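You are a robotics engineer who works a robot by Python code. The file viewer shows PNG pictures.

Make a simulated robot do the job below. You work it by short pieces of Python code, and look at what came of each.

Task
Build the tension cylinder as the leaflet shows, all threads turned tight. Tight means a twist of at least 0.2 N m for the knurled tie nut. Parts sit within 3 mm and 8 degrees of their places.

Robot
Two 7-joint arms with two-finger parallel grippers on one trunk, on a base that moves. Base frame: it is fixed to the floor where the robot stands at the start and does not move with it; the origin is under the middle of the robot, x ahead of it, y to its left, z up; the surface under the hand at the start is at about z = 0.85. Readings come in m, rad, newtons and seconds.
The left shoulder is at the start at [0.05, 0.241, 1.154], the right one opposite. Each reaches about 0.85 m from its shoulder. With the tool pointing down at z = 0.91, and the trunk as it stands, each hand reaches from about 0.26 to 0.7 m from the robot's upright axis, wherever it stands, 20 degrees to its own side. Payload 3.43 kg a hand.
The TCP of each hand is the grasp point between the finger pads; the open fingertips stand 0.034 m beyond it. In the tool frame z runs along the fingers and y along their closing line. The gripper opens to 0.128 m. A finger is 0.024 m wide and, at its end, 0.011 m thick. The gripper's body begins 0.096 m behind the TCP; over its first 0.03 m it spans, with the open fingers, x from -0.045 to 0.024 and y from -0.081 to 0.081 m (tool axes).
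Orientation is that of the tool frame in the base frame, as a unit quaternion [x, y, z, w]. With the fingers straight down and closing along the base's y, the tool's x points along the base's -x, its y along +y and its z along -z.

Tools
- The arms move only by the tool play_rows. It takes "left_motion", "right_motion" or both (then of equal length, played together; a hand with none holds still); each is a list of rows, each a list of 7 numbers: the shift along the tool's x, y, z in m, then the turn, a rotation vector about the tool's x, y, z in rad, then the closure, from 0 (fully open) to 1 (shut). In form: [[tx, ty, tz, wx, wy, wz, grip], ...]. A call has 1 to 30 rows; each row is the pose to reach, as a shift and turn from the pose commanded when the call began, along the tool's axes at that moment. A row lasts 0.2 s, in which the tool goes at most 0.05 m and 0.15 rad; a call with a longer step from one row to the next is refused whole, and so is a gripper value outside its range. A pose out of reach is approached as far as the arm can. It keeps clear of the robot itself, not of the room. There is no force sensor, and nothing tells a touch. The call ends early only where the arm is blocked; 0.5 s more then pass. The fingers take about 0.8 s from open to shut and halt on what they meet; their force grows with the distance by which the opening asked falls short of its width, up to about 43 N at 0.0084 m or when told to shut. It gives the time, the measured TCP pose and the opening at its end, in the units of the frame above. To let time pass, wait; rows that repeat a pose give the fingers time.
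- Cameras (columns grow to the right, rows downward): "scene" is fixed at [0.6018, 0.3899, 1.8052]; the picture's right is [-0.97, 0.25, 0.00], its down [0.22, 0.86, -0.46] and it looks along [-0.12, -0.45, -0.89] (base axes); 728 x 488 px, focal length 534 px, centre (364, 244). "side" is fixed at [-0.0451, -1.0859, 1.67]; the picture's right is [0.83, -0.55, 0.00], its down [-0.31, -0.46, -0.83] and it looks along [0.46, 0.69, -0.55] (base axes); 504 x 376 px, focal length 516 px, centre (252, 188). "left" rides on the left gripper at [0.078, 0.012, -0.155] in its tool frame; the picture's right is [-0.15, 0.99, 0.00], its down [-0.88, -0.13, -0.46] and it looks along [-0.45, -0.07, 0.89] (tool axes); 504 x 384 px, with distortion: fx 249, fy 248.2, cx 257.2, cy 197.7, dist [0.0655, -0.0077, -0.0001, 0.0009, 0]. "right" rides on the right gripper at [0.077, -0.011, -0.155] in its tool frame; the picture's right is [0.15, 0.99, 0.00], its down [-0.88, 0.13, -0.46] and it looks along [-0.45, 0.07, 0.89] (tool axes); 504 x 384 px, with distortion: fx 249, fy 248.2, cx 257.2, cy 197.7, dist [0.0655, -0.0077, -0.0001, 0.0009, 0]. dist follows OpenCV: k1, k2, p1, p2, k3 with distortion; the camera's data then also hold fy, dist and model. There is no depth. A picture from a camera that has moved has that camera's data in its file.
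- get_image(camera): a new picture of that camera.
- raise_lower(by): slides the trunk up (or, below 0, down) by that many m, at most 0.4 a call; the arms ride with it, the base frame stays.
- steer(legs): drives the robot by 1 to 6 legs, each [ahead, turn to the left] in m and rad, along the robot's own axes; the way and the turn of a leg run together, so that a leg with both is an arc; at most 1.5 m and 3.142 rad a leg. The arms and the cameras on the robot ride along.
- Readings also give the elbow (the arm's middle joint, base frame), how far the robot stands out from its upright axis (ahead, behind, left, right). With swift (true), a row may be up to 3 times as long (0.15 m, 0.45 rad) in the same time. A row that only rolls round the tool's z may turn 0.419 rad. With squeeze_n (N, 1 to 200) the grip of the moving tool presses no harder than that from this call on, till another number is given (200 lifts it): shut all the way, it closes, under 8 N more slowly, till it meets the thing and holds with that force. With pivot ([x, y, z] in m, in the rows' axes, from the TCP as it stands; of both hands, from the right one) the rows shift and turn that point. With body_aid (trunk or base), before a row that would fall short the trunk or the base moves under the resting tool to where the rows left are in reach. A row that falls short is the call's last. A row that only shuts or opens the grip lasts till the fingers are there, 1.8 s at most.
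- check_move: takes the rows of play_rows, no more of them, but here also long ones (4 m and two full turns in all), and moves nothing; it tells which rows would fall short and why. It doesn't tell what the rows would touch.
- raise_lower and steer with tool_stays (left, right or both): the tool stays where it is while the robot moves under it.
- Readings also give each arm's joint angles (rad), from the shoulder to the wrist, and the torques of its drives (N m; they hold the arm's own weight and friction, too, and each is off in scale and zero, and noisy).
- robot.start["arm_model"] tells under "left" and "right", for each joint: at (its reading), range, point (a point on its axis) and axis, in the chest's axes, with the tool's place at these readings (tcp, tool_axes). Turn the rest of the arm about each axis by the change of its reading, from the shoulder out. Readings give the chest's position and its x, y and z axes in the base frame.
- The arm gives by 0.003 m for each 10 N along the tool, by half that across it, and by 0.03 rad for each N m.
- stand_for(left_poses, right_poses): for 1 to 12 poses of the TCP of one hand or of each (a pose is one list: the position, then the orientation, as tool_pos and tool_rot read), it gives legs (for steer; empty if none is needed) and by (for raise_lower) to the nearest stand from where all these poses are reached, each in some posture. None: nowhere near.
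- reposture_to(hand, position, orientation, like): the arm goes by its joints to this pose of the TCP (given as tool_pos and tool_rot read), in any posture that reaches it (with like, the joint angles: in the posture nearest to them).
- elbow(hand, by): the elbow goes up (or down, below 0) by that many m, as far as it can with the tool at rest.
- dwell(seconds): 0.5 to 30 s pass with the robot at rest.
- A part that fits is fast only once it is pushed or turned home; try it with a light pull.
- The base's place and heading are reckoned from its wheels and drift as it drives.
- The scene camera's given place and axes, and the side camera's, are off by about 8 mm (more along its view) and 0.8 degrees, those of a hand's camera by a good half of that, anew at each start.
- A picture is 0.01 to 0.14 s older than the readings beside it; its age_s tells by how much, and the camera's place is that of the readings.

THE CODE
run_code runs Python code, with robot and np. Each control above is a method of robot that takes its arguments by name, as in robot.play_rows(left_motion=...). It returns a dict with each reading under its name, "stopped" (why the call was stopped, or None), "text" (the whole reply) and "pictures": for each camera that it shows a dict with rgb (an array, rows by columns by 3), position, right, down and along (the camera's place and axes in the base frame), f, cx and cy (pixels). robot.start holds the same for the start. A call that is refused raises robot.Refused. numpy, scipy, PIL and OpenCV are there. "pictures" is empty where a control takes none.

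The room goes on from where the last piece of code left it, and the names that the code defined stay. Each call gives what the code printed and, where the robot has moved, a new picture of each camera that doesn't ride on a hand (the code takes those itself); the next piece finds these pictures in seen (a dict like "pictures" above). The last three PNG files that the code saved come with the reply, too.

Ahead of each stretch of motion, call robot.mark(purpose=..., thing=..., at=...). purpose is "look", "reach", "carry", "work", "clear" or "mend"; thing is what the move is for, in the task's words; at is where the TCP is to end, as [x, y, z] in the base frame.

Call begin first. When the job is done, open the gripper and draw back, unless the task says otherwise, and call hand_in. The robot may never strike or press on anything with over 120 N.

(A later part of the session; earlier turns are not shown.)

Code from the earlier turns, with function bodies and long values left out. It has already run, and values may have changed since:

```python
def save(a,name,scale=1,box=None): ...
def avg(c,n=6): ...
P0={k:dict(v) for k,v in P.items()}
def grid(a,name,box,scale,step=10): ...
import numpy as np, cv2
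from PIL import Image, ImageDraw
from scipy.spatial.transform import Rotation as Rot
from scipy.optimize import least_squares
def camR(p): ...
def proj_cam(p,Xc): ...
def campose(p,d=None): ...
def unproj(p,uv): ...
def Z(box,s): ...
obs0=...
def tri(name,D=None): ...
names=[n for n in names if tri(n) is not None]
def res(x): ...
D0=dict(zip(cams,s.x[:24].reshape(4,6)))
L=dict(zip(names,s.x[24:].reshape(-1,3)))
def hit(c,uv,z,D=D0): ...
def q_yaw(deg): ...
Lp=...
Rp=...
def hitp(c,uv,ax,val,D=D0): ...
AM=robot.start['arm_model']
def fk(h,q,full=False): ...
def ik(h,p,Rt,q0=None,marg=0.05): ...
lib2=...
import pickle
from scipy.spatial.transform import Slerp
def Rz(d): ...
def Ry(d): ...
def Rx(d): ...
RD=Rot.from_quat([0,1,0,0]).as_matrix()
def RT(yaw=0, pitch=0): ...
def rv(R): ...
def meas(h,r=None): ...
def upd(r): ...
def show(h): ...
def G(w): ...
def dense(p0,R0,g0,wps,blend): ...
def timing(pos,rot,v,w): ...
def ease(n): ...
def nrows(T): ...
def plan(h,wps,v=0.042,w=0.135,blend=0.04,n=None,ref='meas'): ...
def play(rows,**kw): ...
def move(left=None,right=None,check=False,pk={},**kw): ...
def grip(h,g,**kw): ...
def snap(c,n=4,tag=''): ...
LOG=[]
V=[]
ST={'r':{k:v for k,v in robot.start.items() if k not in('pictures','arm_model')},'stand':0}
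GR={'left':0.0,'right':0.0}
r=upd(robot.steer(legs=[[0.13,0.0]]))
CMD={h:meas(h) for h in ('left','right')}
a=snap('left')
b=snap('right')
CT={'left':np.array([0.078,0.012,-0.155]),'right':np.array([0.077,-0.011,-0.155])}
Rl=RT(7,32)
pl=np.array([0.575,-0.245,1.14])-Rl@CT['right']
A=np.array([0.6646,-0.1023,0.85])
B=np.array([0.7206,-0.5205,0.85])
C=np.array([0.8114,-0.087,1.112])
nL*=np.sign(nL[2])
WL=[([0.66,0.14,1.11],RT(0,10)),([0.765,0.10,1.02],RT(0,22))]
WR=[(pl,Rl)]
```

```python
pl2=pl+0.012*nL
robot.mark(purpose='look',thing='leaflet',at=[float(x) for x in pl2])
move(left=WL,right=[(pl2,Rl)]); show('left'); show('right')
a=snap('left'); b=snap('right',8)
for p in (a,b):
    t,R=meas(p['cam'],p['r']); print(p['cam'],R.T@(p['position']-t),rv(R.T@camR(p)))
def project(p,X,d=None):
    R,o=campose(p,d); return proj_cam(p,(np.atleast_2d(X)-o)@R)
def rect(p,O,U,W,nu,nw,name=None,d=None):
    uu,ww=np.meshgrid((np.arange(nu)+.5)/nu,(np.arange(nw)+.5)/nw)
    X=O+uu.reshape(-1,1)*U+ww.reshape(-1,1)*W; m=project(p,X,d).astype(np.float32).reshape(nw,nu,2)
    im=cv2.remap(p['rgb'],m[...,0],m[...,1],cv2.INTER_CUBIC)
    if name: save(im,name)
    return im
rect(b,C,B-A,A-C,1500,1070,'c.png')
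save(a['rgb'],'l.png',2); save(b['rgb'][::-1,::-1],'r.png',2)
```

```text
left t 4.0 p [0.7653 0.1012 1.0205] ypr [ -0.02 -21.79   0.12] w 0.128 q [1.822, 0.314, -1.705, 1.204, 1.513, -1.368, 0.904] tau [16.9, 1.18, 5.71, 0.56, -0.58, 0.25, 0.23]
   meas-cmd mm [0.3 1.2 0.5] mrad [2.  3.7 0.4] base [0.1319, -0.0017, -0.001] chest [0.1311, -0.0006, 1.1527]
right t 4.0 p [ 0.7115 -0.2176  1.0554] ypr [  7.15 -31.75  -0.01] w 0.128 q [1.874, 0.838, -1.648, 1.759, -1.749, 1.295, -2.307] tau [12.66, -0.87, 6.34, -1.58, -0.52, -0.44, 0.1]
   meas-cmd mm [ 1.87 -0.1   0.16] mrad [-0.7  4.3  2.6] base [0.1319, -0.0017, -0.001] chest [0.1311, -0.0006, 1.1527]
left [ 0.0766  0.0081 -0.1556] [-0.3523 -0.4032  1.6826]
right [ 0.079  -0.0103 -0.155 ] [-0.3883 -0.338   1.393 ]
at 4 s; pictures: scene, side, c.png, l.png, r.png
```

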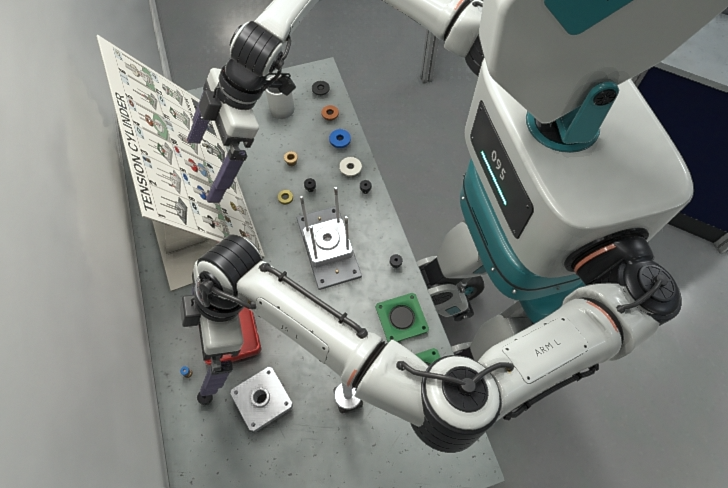

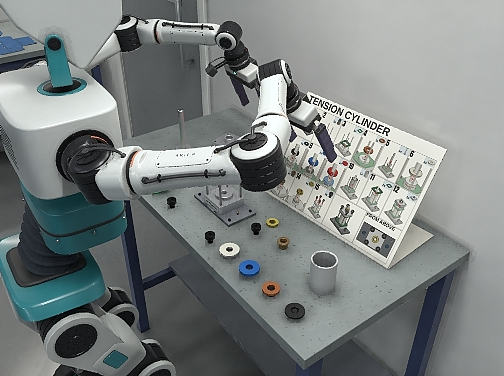

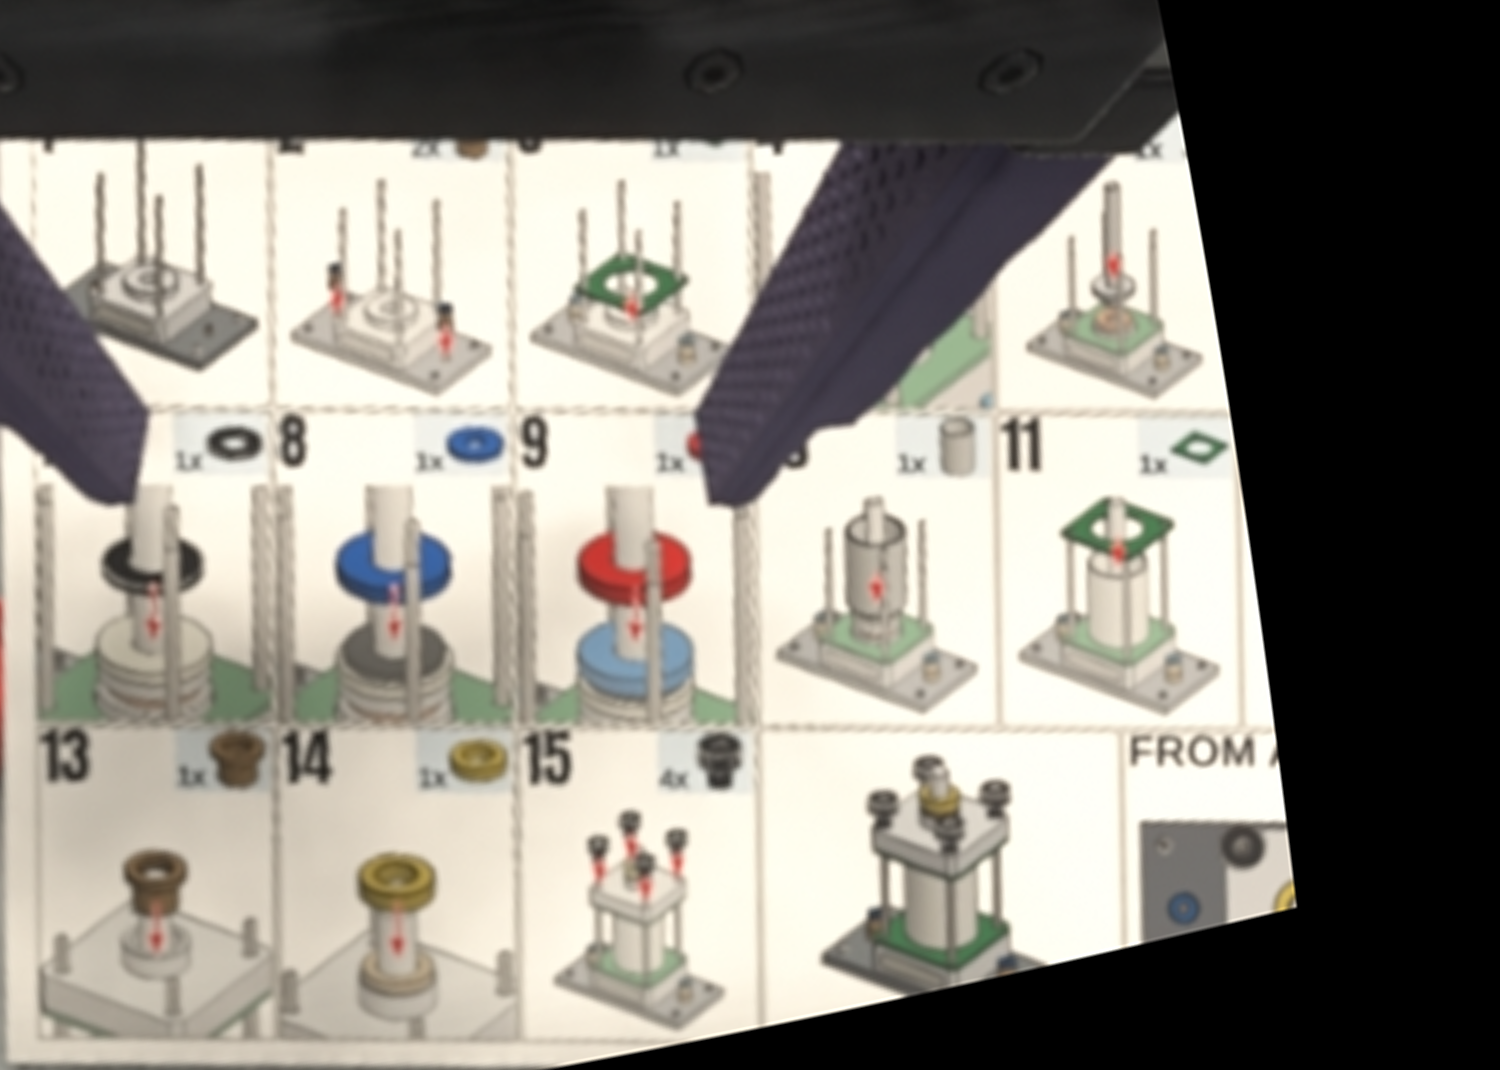

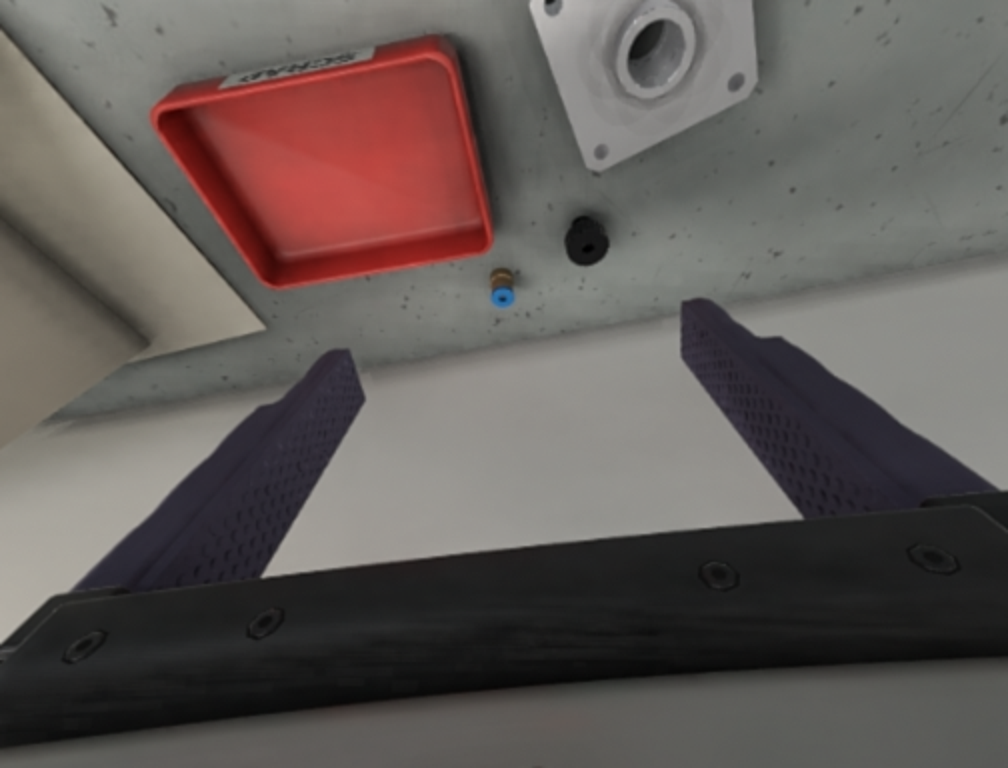

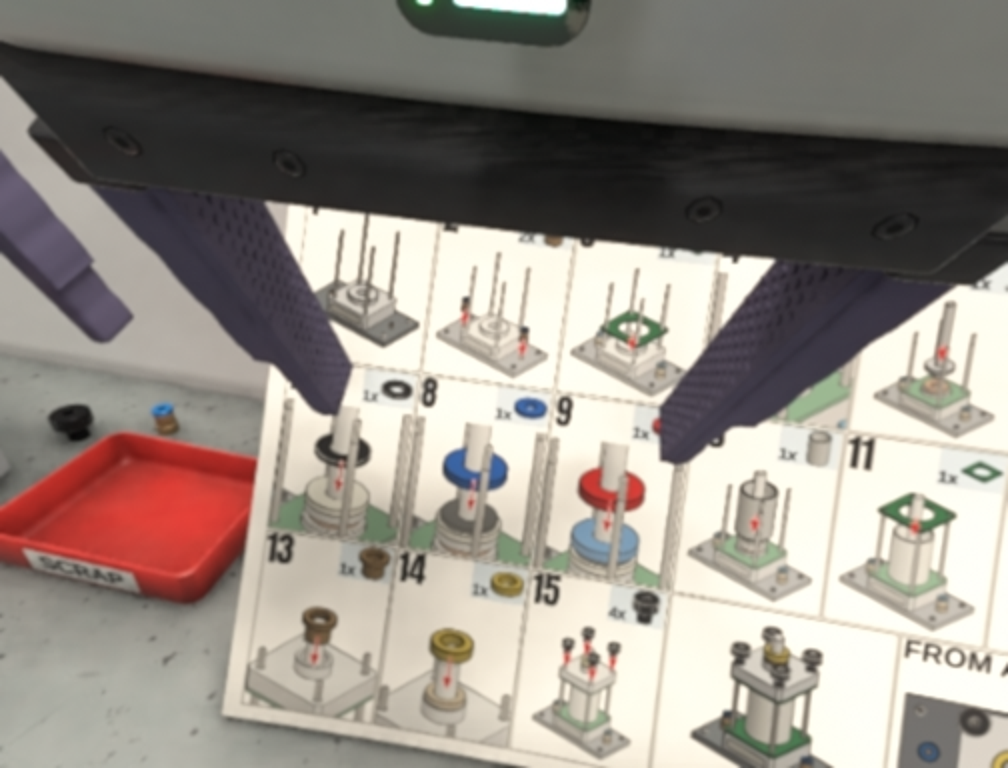

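```python
lib3 = r'''
from scipy.spatial import cKDTree
from scipy import ndimage as ndi
from scipy.sparse import lil_matrix
def vpose(p): return p['Rc'],p['oc']
def pj(p,X): return proj_cam(p,(np.atleast_2d(X)-p['oc'])@p['Rc'])
def ray(p,uv):
    d=unproj(p,uv)@p['Rc'].T; return d/np.linalg.norm(d,axis=1)[:,None]
def onz(p,uv,z):
    d=ray(p,uv); return p['oc']+d*((z-p['oc'][2])/d[:,2])[:,None]
def standT(s):
    a=K['stand'].get(s,np.zeros(3)); return Rot.from_rotvec([0,0,a[2]]).as_matrix(),np.array([a[0],a[1],0])
def readpose(p):
    # tool pose from the two readings, in the frame the robot reads
    h=p['cam']; t,R=meas(h,p['r'])
    vs=[v for v in V if v['cam']==h]
    tn=np.mean([meas(h,v['r'])[1].T@(v['position']-meas(h,v['r'])[0]) for v in vs],0)
    Rn=Rot.from_matrix([meas(h,v['r'])[1].T@camR(v) for v in vs]).mean().as_matrix()
    R2=camR(p)@Rn.T; Rm=Rot.from_matrix([R,R2]).mean().as_matrix()
    return 0.5*(t+p['position']-Rm@tn),Rm
def initpose(p):
    c=p['cam']
    if c in ('scene','side'): p['Rc'],p['oc']=K[c]; return
    t,R=readpose(p); S,s=standT(p['stand']); t=S@t+s; R=S@R
    p['Rc']=R@K[c][0]; p['oc']=t+R@K[c][1]
def toolpose(p):
    R=p['Rc']@K[p['cam']][0].T; return p['oc']-R@K[p['cam']][1],R
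GX,GY=np.meshgrid(np.arange(0.35,0.925,0.0005),np.arange(-0.62,0.44,0.0005),indexing='ij')
def detect(p,thr=0.022):
    X=np.c_[GX.ravel(),GY.ravel(),np.full(GX.size,K['zt'])]; Xc=(X-p['oc'])@p['Rc']
    ok=(Xc[:,2]>0.05)&(np.hypot(Xc[:,0],Xc[:,1])<1.45*Xc[:,2]); Xc[~ok]=[0,0,1]
    m=proj_cam(p,Xc).astype(np.float32).reshape(GX.shape+(2,)); Hh,Ww=p['rgb'].shape[:2]
    ok=ok.reshape(GX.shape)&(m[...,0]>3)&(m[...,0]<Ww-4)&(m[...,1]>3)&(m[...,1]<Hh-4)
    im=cv2.remap(p['rgb'].astype(np.float32),m[...,0],m[...,1],cv2.INTER_CUBIC)
    g=im.mean(2); a=cv2.GaussianBlur(g,(0,0),2.0); b=cv2.GaussianBlur(g,(0,0),5.0); D=(a-b)/(b+5)
    mn=ndi.minimum_filter(D,11); I,J=np.nonzero((D==mn)&(D<-thr)&(D>-0.4)&ok)
    out=[]; an=np.linspace(0,2*np.pi,20,endpoint=False); sm=cv2.GaussianBlur(im,(0,0),1.5)
    for i,j in zip(I,J):
        if i<16 or j<16 or i>=GX.shape[0]-16 or j>=GX.shape[1]-16: continue
        ii=np.round(i+13*np.cos(an)).astype(int); jj=np.round(j+13*np.sin(an)).astype(int)
        if not ok[ii,jj].all(): continue
        c=sm[ii,jj]; gm=c.mean(1); cm=c.mean(0)/c.mean()
        if gm.mean()<55 or gm.std()/gm.mean()>0.06 or np.abs(cm-1).max()>0.09 or cm[1]<1.003: continue
        gx=np.array([D[i+1,j]-D[i-1,j],D[i,j+1]-D[i,j-1]])/2
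        hx=(D[i+1,j+1]+D[i-1,j-1]-D[i+1,j-1]-D[i-1,j+1])/4
        Hs=np.array([[D[i+1,j]+D[i-1,j]-2*D[i,j],hx],[hx,D[i,j+1]+D[i,j-1]-2*D[i,j]]]); ev=np.linalg.eigvalsh(Hs)
        if ev[0]<=0 or ev[1]/ev[0]>5: continue
        o=-np.linalg.solve(Hs,gx)
        if np.abs(o).max()>1: continue
        out.append([GX[i,j]+o[0]*0.0005,GY[i,j]+o[1]*0.0005,K['zt']])
    p['sp']=pj(p,np.array(out)) if out else np.zeros((0,2)); return len(out)
def overlay(p,name,box=None,scale=3,pts=None,curves=None,pts2=None):
    Hh,Ww=p['rgb'].shape[:2]; box=box or (0,0,Ww,Hh); box=[int(b) for b in box]
    im=Image.fromarray(p['rgb']).crop(box); im=im.resize((int(im.width*scale),int(im.height*scale)),Image.BICUBIC); d=ImageDraw.Draw(im)
    f=lambda u:((u[0]-box[0]+.5)*scale,(u[1]-box[1]+.5)*scale)
    for P_,col in ((pts,(255,0,0)),(pts2,(0,255,255))):
        if P_ is not None:
            for u in P_:
                x,y=f(u); d.ellipse([x-1.5,y-1.5,x+1.5,y+1.5],fill=col)
    for c in (curves or []): d.line([f(u) for u in c],fill=(0,255,0),width=1)
    if name: im.save(name)
    return im
'''
open('lib3.py','w').write(lib3); exec(lib3)
K={'zt':0.851,'stand':{0:np.zeros(3),1:np.zeros(3)}}
for c in ('scene','side'): K[c]=campose(P0[c],D0[c])
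for h in ('left','right'):
    vs=[v for v in V if v['cam']==h]
    tn=np.mean([meas(h,v['r'])[1].T@(v['position']-meas(h,v['r'])[0]) for v in vs],0)
    Rn=Rot.from_matrix([meas(h,v['r'])[1].T@camR(v) for v in vs]).mean().as_matrix()
    K[h+'0']=(Rn,tn); K[h]=(Rn@Rot.from_rotvec(D0[h][3:]).as_matrix(),tn+Rn@D0[h][:3]); print(h,tn,K[h][1])
for p in V:
    initpose(p); print(p['id'],p['cam'],detect(p))
overlay(V[4],'a.png',scale=2.5,pts=V[4]['sp'],pts2=pj(V[4],onz(V[2],V[2]['sp'],K['zt'])))
overlay(V[5],'b.png',scale=2.5,pts=V[5]['sp'],pts2=pj(V[5],onz(V[4],V[4]['sp'],K['zt'])))
overlay(V[0],'c.png',box=(120,40,520,488),scale=2.5,pts=V[0]['sp'],pts2=pj(V[0],onz(V[4],V[4]['sp'],K['zt'])))
```

```text
left [ 0.0766  0.0088 -0.1563] [ 0.0748  0.008  -0.1523]
right [ 0.0782 -0.0107 -0.1552] [ 0.0788 -0.0109 -0.157 ]
0 scene 483
1 side 400
2 left 181
3 right 105
4 left 234
5 right 151
6 left 157
7 right 26
at 4 s; pictures: a.png, b.png, c.png
```

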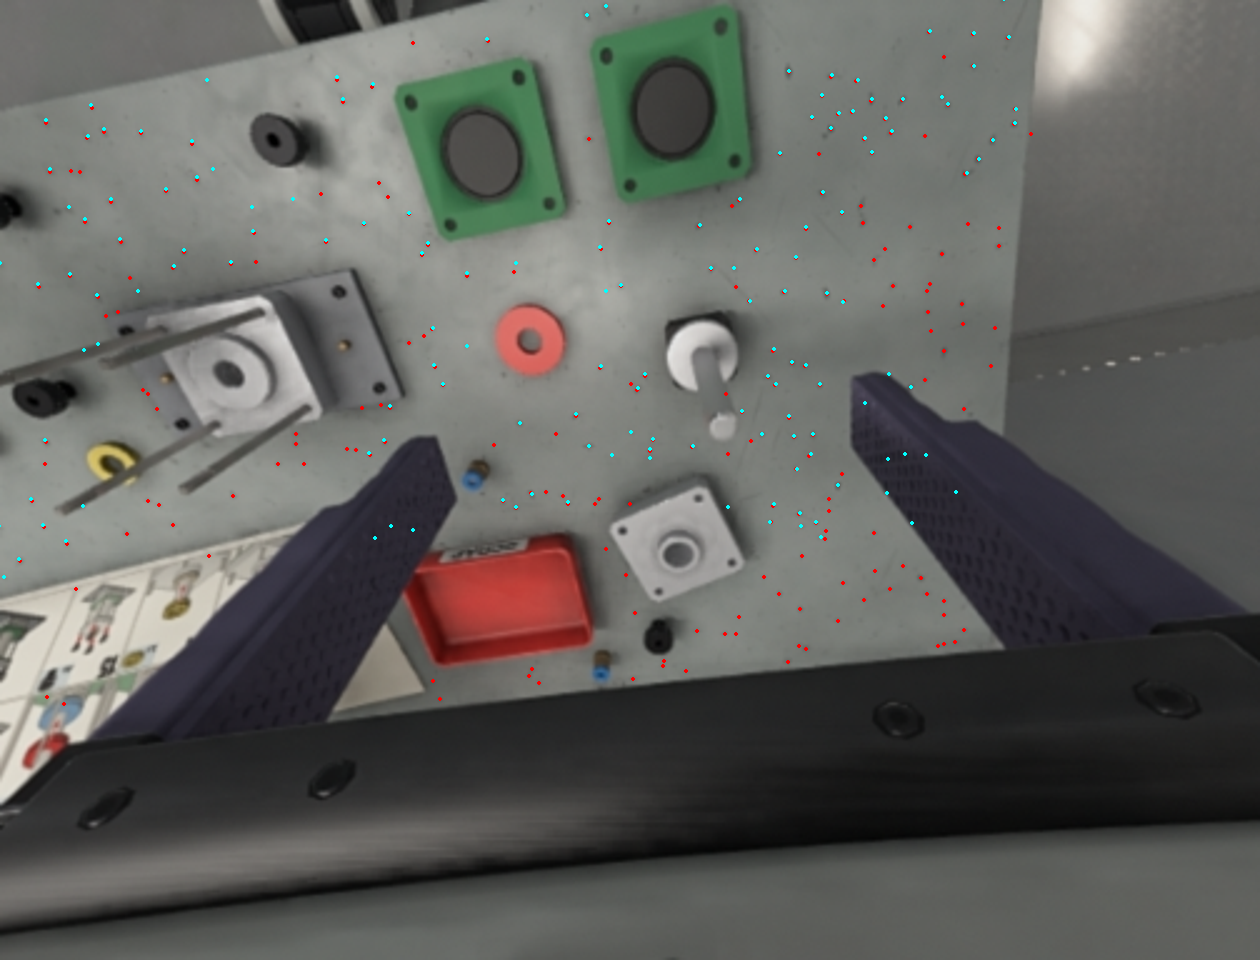

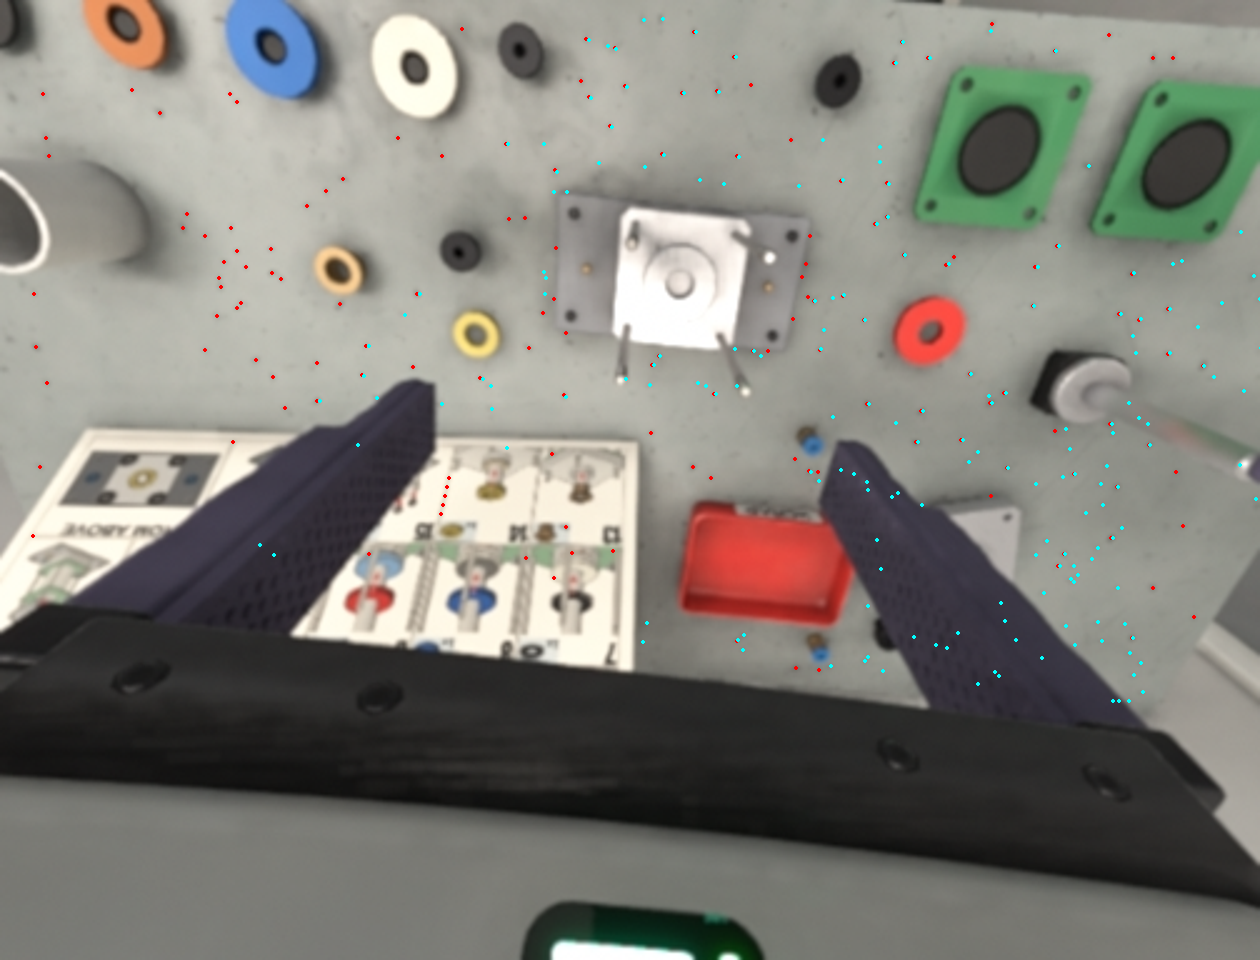

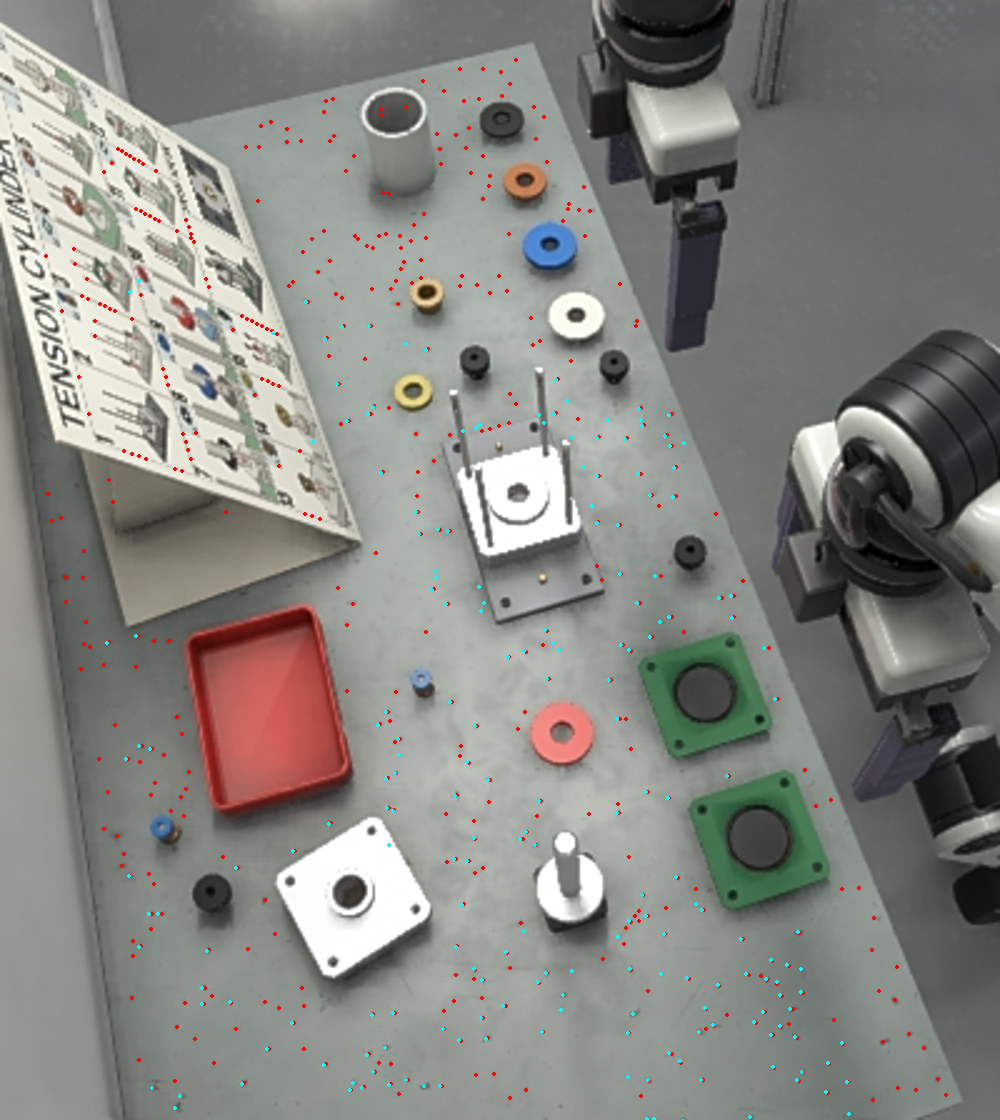

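```python
lib4 = r'''
import scipy.sparse as sps, scipy.sparse.linalg as spl
def pert(R,o,d): return R@Rot.from_rotvec(d[3:6]).as_matrix(),o+d[:3]
def pnp(p,X,uv,prior=None,sp=0.002,sr=0.003):
    R0,o0=p['Rc'],p['oc']; Rp,op=prior or (R0,o0)
    def f(d):
        R,o=pert(R0,o0,d); e=(proj_cam(p,(X-o)@R)-uv)/0.25; n=np.linalg.norm(e,axis=1,keepdims=True)
        e=e*np.sqrt(np.log1p(n*n/4)*4)/(n+1e-9)
        return np.r_[e.ravel(),(o-op)/sp,rv(Rp.T@R)/sr]
    s=least_squares(f,np.zeros(6),x_scale=1e-3); p['Rc'],p['oc']=pert(R0,o0,s.x); p['cov']=np.linalg.inv(s.jac.T@s.jac)
def localize(p,verbose=True,rad=0.008):
    initpose(p); prior=(p['Rc'].copy(),p['oc'].copy()); detect(p); p['n']=0
    if len(p['sp'])<6: print('view',p['id'],'few speckles'); return
    M=K['map']; tr=cKDTree(M[:,:2]); Q=onz(p,p['sp'],K['zt'])[:,:2]
    dd=np.array([M[j,:2]-Q[i] for i,l in enumerate(tr.query_ball_point(Q,rad)) for j in l])
    if len(dd)<6: print('view',p['id'],'no match'); return
    t2=cKDTree(dd); cnt=np.array([len(x) for x in t2.query_ball_point(dd,0.0008)]); off=dd[t2.query_ball_point(dd[cnt.argmax()],0.0008)].mean(0)
    if cnt.max()<5: print('view',p['id'],'weak match'); return
    p['oc']=p['oc']+np.r_[off,0]
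    for g in (0.0018,0.0013,0.001):
        d,j=tr.query(onz(p,p['sp'],K['zt'])[:,:2]); ok=d<g
        pnp(p,M[j[ok]],p['sp'][ok],prior,K.get('sp',0.002),K.get('sr',0.003))
    e=np.linalg.norm(pj(p,M[j[ok]])-p['sp'][ok],axis=1); p['n']=int(ok.sum())
    if verbose: print('view',p['id'],p['cam'],'n',ok.sum(),'/',len(ok),'med px %.2f'%np.median(e),'vs reading mm',np.round((p['oc']-prior[1])*1000,2),'mrad',np.round(rv(p['Rc']@prior[0].T)*1000,1))
def tracks(views,gate):
    pts=[]; 
    order=sorted(range(len(views)),key=lambda i:views[i]['cam'] in('scene','side'))
    C=np.zeros((0,2)); Wt=np.zeros(0); T=[]
    for i in order:
        p=views[i]
        if len(p['sp'])==0: continue
        Q=onz(p,p['sp'],K['zt']); res=np.linalg.norm(Q-p['oc'],axis=1)/p['f']; Q=Q[:,:2]; w=1/res**2
        if len(C): d,j=cKDTree(C).query(Q)
        else: d=np.full(len(Q),9.); j=np.zeros(len(Q),int)
        new=[]; used=set()
        for k in np.argsort(d):
            if d[k]<gate*max(1,res[k]/0.0018) and j[k] not in used:
                used.add(j[k]); T[j[k]].append((i,k)); C[j[k]]=(C[j[k]]*Wt[j[k]]+Q[k]*w[k])/(Wt[j[k]]+w[k]); Wt[j[k]]+=w[k]
            elif d[k]>0.002: new.append(k)
        C=np.r_[C,Q[new]]; Wt=np.r_[Wt,w[new]]; T+=[[(i,k)] for k in new]
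    keep=[n for n,t in enumerate(T) if len({tuple(np.round(views[i]['oc']*50)) for i,k in t})>=2]
    return C[keep],[T[n] for n in keep]
def BA(views,gate=0.0012,iters=6,verbose=True):
    C,T=tracks(views,gate); nv=len(views); stands=[s for s in K['stand'] if s!=1]
    iH={'left':6*nv,'right':6*nv+6}; iS={s:6*nv+12+3*k for k,s in enumerate(stands)}; iZ=6*nv+12+3*len(stands); iP=iZ+1; N=iP+2*len(C)
    ob=[[] for _ in views]
    for n,t in enumerate(T):
        for i,k in t: ob[i].append((n,k))
    RP=[readpose(p) if p['cam'] in iH else None for p in views]
    for it in range(iters):
        rows=[];cols=[];vals=[];rs=[]; nr=0; errs=[]
        def add(r,blocks):
            nonlocal nr
            for c,J in blocks:
                I,Jx=np.meshgrid(np.arange(len(r)),np.arange(J.shape[1]),indexing='ij'); rows.append((I+nr).ravel()); cols.append((Jx+(c if np.isscalar(c) else c[:,None])).ravel()); vals.append(J.ravel())
            rs.append(r); nr+=len(r)
        def nj(f,n):
            r=f(np.zeros(n)); return r,np.array([(f(e*1e-6)-r)/1e-6 for e in np.eye(n)]).T
        for i,p in enumerate(views):
            if ob[i]:
                n,k=np.array(ob[i]).T; X=np.c_[C[n],np.full(len(n),K['zt'])]; uv=p['sp'][k]
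                def f(d):
                    R,o=pert(p['Rc'],p['oc'],d); return (proj_cam(p,(X+d[6:9]-o)@R)-uv).ravel()
                r,J=nj(f,9); e=np.linalg.norm(r.reshape(-1,2),axis=1); errs.append(np.median(e)); p['n']=len(n)
                w=np.repeat(1/np.sqrt(1+(e/0.4)**2)/0.25,2); r=r*w; J=J*w[:,None]
                add(r,[(6*i,J[:,:6]),(iP+2*np.repeat(n,2),J[:,6:8]),(iZ,J[:,8:9])])
            h=p['cam']
            if h in iH:
                def f(d):
                    R,o=pert(p['Rc'],p['oc'],d); Rh,oh=pert(*K[h],d[6:12]); Rt=R@Rh.T; t=o-Rt@oh
                    a=K['stand'][p['stand']]+d[12:15]; S=Rot.from_rotvec([0,0,a[2]]).as_matrix()
                    return np.r_[(t-S@RP[i][0]-[a[0],a[1],0])/0.0005,rv(Rt@(S@RP[i][1]).T)/0.001]*p.get('wp',1)
                r,J=nj(f,15); add(r,[(6*i,J[:,:6]),(iH[h],J[:,6:12])]+([(iS[p['stand']],J[:,12:])] if p['stand'] in iS else []))
            else:
                def f(d):
                    R,o=pert(p['Rc'],p['oc'],d); return np.r_[(o-p['position'])/0.012,rv(R@camR(p).T)/0.012]
                r,J=nj(f,6); add(r,[(6*i,J)])
        for h in iH:
            def f(d):
                R,o=pert(*K[h],d); r=[(o-K[h+'0'][1])/0.003,rv(R@K[h+'0'][0].T)/0.005]
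                for Xt,uv,sg in FO.get(h,[]): r.append((proj_cam(P0[h],(np.array(Xt)-o)@R)[0]-uv)/sg)
                return np.concatenate(r)
            r,J=nj(f,6); add(r,[(iH[h],J)])
        for s in iS: add(K['stand'][s]/0.01,[(iS[s],np.eye(3)/0.01)])
        J=sps.csr_matrix((np.concatenate(vals),(np.concatenate(rows),np.concatenate(cols))),shape=(nr,N)); r=np.concatenate(rs)
        A=(J.T@J+sps.eye(N)*1e-3).tocsc(); lu=spl.splu(A); d=-lu.solve(J.T@r)
        for i,p in enumerate(views): p['Rc'],p['oc']=pert(p['Rc'],p['oc'],d[6*i:6*i+6])
        for h in iH: K[h]=pert(*K[h],d[iH[h]:iH[h]+6])
        for s in iS: K['stand'][s]=K['stand'][s]+d[iS[s]:iS[s]+3]
        K['zt']+=d[iZ]; C=C+d[iP:].reshape(-1,2)
    K['map']=np.c_[C,np.full(len(C),K['zt'])]
    for p in views:
        if p['cam'] not in iH: K[p['cam']]=(p['Rc'],p['oc'])
    if verbose:
        sd=lambda i:np.sqrt(lu.solve(np.eye(1,N,i)[0])[i])*1000
        print('pts',len(C),'med err',np.round(errs,2)[-14:],'zt %.4f +-%.2f'%(K['zt'],sd(iZ)),K['stand'])
        for h in iH: print(h,K[h][1],'sd',np.round([sd(iH[h]+k) for k in range(6)],2),'rot',np.round(rv(K[h][0]@K[h+'0'][0].T)*1000,1))
def pjt(h,Xt): return proj_cam(P0[h],(np.atleast_2d(Xt)-K[h][1])@K[h][0])
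'''
open('lib4.py','w').write(lib4); exec(lib4)
FO={}
V5=[V[i] for i in (0,1,2,3,4,5)]
BA(V5,0.0025); BA(V5,0.0015)
localize(V[6]); localize(V[7])
BA(V,0.0012); 
for p in V: detect(p)
BA(V,0.0012)
ims=[]
for h in ('left','right'):
    Xt=[[sx*0.012,sy*y,0.034] for sx in(-1,1) for sy in(-1,1) for y in (0.064,0.075)]
    ims+= [overlay(V[2 if h=='left' else 3],None,box=b,scale=7,pts=pjt(h,Xt)) for b in ((120,135,200,235),(315,135,395,235))]
def tile(ims,name,nc=2):
    w=max(i.width for i in ims); hh=max(i.height for i in ims); nr=(len(ims)+nc-1)//nc; T=Image.new('RGB',(w*nc,hh*nr))
    for k,i in enumerate(ims): T.paste(i,((k%nc)*w,(k//nc)*hh))
    T.save(name)
tile(ims,'a.png')
```

```text
pts 323 med err [0.11 0.23 0.11 0.1  0.1  0.09] zt 0.8517 +-4.03 {0: array([ 0.0011, -0.0008,  0.0011]), 1: array([0., 0., 0.])}
left [ 0.0754  0.0077 -0.1529] sd [2.15 2.43 2.1  0.91 1.61 2.74] rot [ 3.7 -0.9 -0.7]
right [ 0.0793 -0.0102 -0.1577] sd [2.13 2.28 2.08 1.13 1.6  2.75] rot [ 3.7  1.9 -1.1]
pts 341 med err [0.11 0.22 0.1  0.1  0.1  0.09] zt 0.8517 +-4.03 {0: array([ 0.001 , -0.0007,  0.0011]), 1: array([0., 0., 0.])}
left [ 0.0754  0.0078 -0.1529] sd [2.15 2.43 2.1  0.9  1.6  2.74] rot [ 3.9 -1.  -0.6]
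right [ 0.0792 -0.0102 -0.1577] sd [2.13 2.28 2.08 1.09 1.59 2.75] rot [ 3.8  2.1 -1. ]
view 6 left n 33 / 155 med px 0.24 vs reading mm [-0.08  0.35  1.17] mrad [ 0.9 -0.4  0.4]
view 7 right n 10 / 27 med px 0.20 vs reading mm [-0.84  0.29  0.62] mrad [ 1.3 -0.3 -0.4]
pts 377 med err [0.12 0.21 0.1  0.1  0.1  0.1  0.09 0.08] zt 0.8513 +-2.17 {0: array([ 0.0007, -0.0006,  0.0013]), 1: array([0., 0., 0.])}
left [ 0.0736  0.0086 -0.1532] sd [1.5  2.13 1.22 0.82 1.15 1.52] rot [ 3.8 -0.9  0.6]
right [ 0.078  -0.01   -0.1581] sd [1.57 2.03 1.17 1.   1.12 1.64] rot [3.6 2.2 0.3]
pts 371 med err [0.12 0.21 0.1  0.11 0.1  0.1  0.09 0.08] zt 0.8513 +-2.18 {0: array([ 0.0008, -0.0007,  0.0013]), 1: array([0., 0., 0.])}
left [ 0.0736  0.0086 -0.1533] sd [1.5  2.13 1.22 0.83 1.15 1.52] rot [ 3.7 -1.   0.6]
right [ 0.0779 -0.01   -0.1582] sd [1.57 2.03 1.17 1.02 1.12 1.64] rot [3.6 2.4 0.3]
at 4 s; pictures: a.png
```

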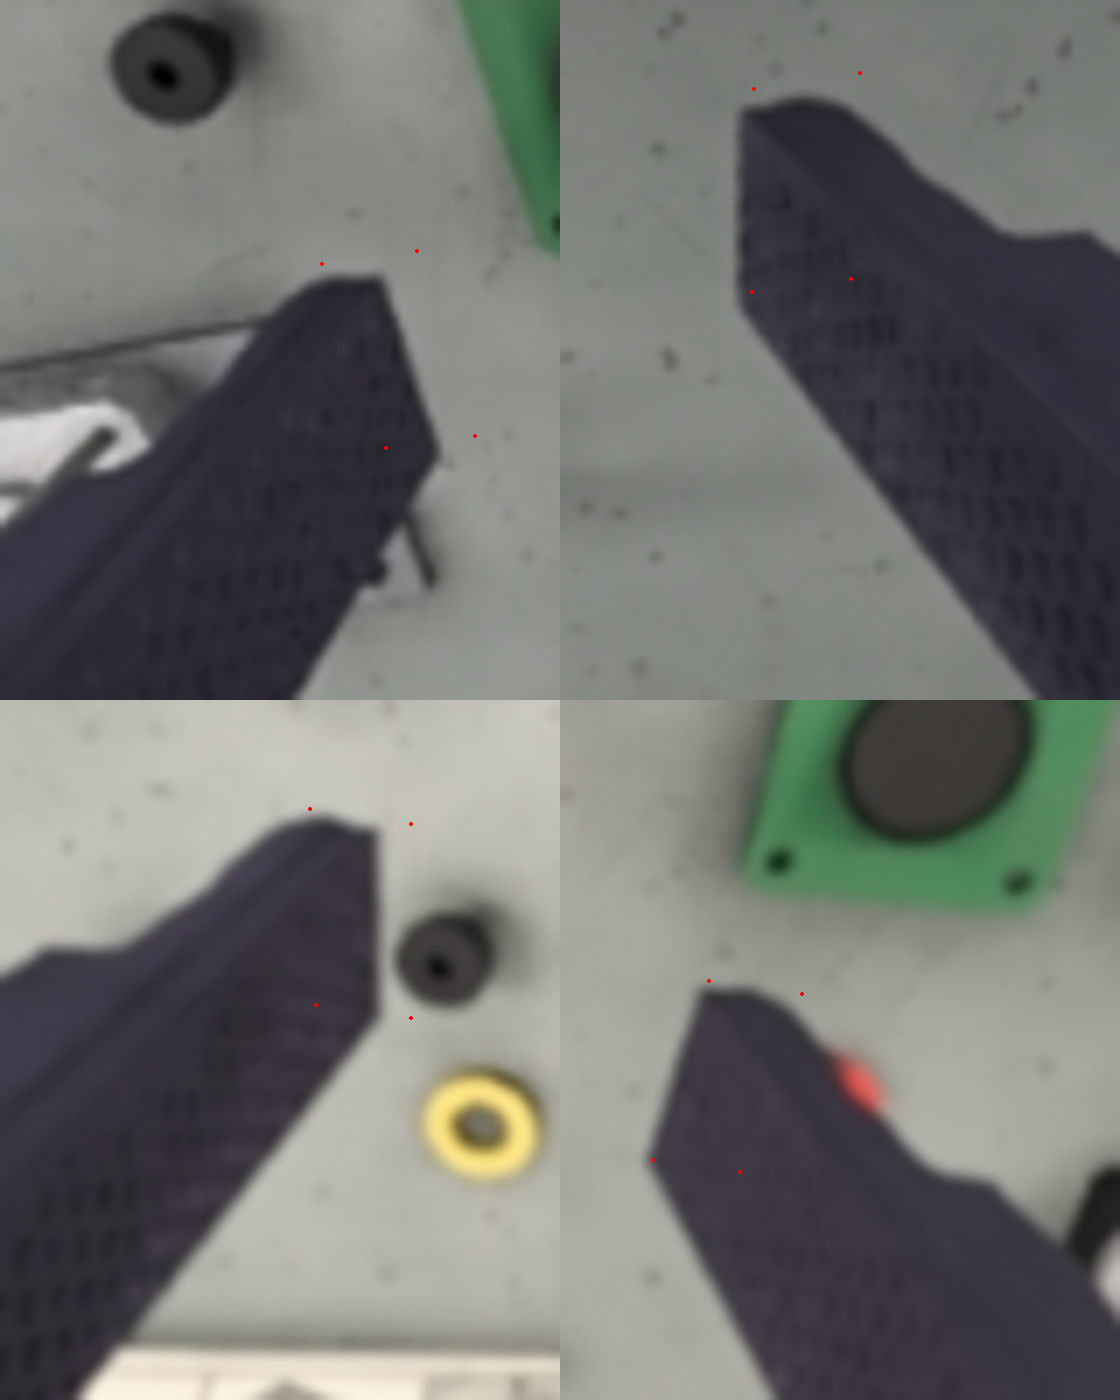

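```python
lib4=lib4.replace("iP=iZ+1;","iP=iZ+4;").replace("""                for Xt,uv,sg in FO.get(h,[]): r.append((proj_cam(P0[h],(np.array(Xt)-o)@R)[0]-uv)/sg)
                return np.concatenate(r)
            r,J=nj(f,6); add(r,[(iH[h],J)])""","""                for Xt,uv,sg in FO.get(h,[]): r.append((proj_cam(P0[h],(np.array(Xt)*(K['fg']+d[6:9])-o)@R)[0]-uv)/sg)
                return np.concatenate(r)
            r,J=nj(f,9); add(r,[(iH[h],J[:,:6]),(iZ+1,J[:,6:])])
        add((K['fg']-[0.012,0.064,0.034])/0.0015,[(iZ+1,np.eye(3)/0.0015)])""").replace("K['zt']+=d[iZ];","K['zt']+=d[iZ]; K['fg']=K['fg']+d[iZ+1:iZ+4];").replace("K['stand'])\n","K['stand'],'fg',K['fg'])\n")
open('lib4.py','w').write(lib4); exec(lib4)
K['fg']=np.array([0.012,0.064,0.034])
za=Z((120,135),7); zb=Z((315,135),7)
FO={'left':[([1,-1,1],np.array(za(384,274)),0.4),([-1,-1,1],np.array(za(441,456)),0.4),([1,1,1],np.array(zb(180,106)),0.4),([-1,1,1],np.array(zb(180,303)),0.4)],
    'right':[([1,-1,1],np.array(za(379,130)),0.4),([-1,-1,1],np.array(za(381,318)),0.4),([1,1,1],np.array(zb(141,289)),0.4),([-1,1,1],np.array(zb(87,461)),0.4)]}
BA(V,0.0012)
for h in FO: print([np.round(pjt(h,np.array(X)*K['fg'])[0]-uv,2) for X,uv,s in FO[h]])
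def triv(obs):
    A=np.zeros((3,3)); b=np.zeros(3)
    for p,uv in obs:
        d=ray(p,uv)[0]; w=(p['f']/np.linalg.norm(p['oc']-[0.55,0,0.87]))**2; M=(np.eye(3)-np.outer(d,d))*w; A+=M; b+=M@p['oc']
    X=np.linalg.solve(A,b)
    return least_squares(lambda X:np.concatenate([pj(p,X)[0]-uv for p,uv in obs]),X,x_scale=1e-3).x
for n in names:
    L[n]=triv([(V[i],np.array(obs0[c][n])) for i,c in enumerate(['scene','side','left','right']) if n in obs0[c]]); print(n,L[n])
def crop(p,X,half,px=400,**kw):
    u=pj(p,X)[0]; r=max(6,int(half*p['f']/((np.array(X)-p['oc'])@p['Rc'][:,2]))); u=np.round(u).astype(int)
    return overlay(p,None,box=(u[0]-r,u[1]-r,u[0]+r,u[1]+r),scale=px/(2*r),**kw)
tile([crop(V[i],L['fit2']-[0,0,0.008],0.025) for i in (0,1,4,5,6,7)]+[crop(V[6],L['nutD']-[0,0,0.008],0.025),crop(V[7],L['nutD']-[0,0,0.008],0.025),crop(V[4],L['s_l'],0.025)],'a.png',3)
```

```text
pts 371 med err [0.12 0.21 0.1  0.11 0.1  0.09 0.09 0.08] zt 0.8497 +-1.04 {0: array([ 0.0005, -0.0006,  0.0013]), 1: array([0., 0., 0.])} fg [0.0116 0.0651 0.0335]
left [ 0.0747  0.0115 -0.1524] sd [0.61 0.27 0.96 0.82 0.93 1.  ] rot [ 3.6 -1.1  0.6]
right [ 0.0783 -0.0079 -0.1578] sd [0.65 0.26 0.97 0.98 0.9  1.07] rot [3.5 2.9 0.2]
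[array([-0.13, -0.26]), array([ 0.09, -0.67]), array([0.15, 0.29]), array([-0.08,  0.22])]
[array([ 0.05, -0.13]), array([-0.04,  0.03]), array([0.02, 0.11]), array([-0.09,  0.36])]
b_fl [ 0.5649 -0.0599  0.884 ]
b_fr [ 0.5675 -0.1246  0.8852]
b_nl [ 0.5002 -0.0632  0.885 ]
b_nr [ 0.5037 -0.1274  0.8846]
black [ 0.4539 -0.5078  0.8625]
blue [ 0.446  -0.3484  0.8655]
bush [ 0.5638 -0.3203  0.8707]
c_fr [0.7564 0.1537 0.8779]
c_nl [0.6758 0.1945 0.8765]
c_nr [0.6953 0.1335 0.877 ]
cap [0.7158 0.1739 0.8889]
ctr [ 0.5338 -0.0938  0.8951]
fit1 [0.6393 0.029  0.8731]
fit2 [0.84   0.0909 0.8726]
g1_fl [0.4653 0.1256 0.8621]
g1_fr [0.4686 0.0613 0.8617]
g1_nl [0.4013 0.1224 0.8622]
g1_nr [0.4041 0.0582 0.8616]
g2_fl [0.4595 0.2406 0.8621]
g2_fr [0.4631 0.1765 0.8617]
g2_nl [0.3957 0.2375 0.8619]
g2_nr [0.3986 0.1731 0.8621]
h_fl [ 0.5636 -0.0192  0.862 ]
h_fr [ 0.5707 -0.1652  0.8618]
h_nl [ 0.4975 -0.0225  0.8617]
h_nr [ 0.5044 -0.1683  0.862 ]
nutA [ 0.5384 -0.2403  0.8758]
nutB [ 0.4257 -0.2055  0.8753]
nutC [ 0.4135 -0.0201  0.8753]
nutD [0.8114 0.1455 0.8759]
orange [ 0.45   -0.4283  0.8633]
red [0.5464 0.0926 0.8585]
rod [0.5689 0.2086 1.0078]
s_l [ 0.5308 -0.0312  0.8649]
s_r [ 0.5369 -0.1564  0.8657]
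t_fl [ 0.5636 -0.0602  1.0062]
t_fr [ 0.5677 -0.1244  1.0082]
t_nl [ 0.5004 -0.0629  1.0091]
t_nr [ 0.504  -0.1271  1.0092]
tube [ 0.5541 -0.4767  0.9292]
white [ 0.4421 -0.2685  0.8635]
yellow [ 0.5951 -0.2322  0.8583]
at 4 s; pictures: a.png
```

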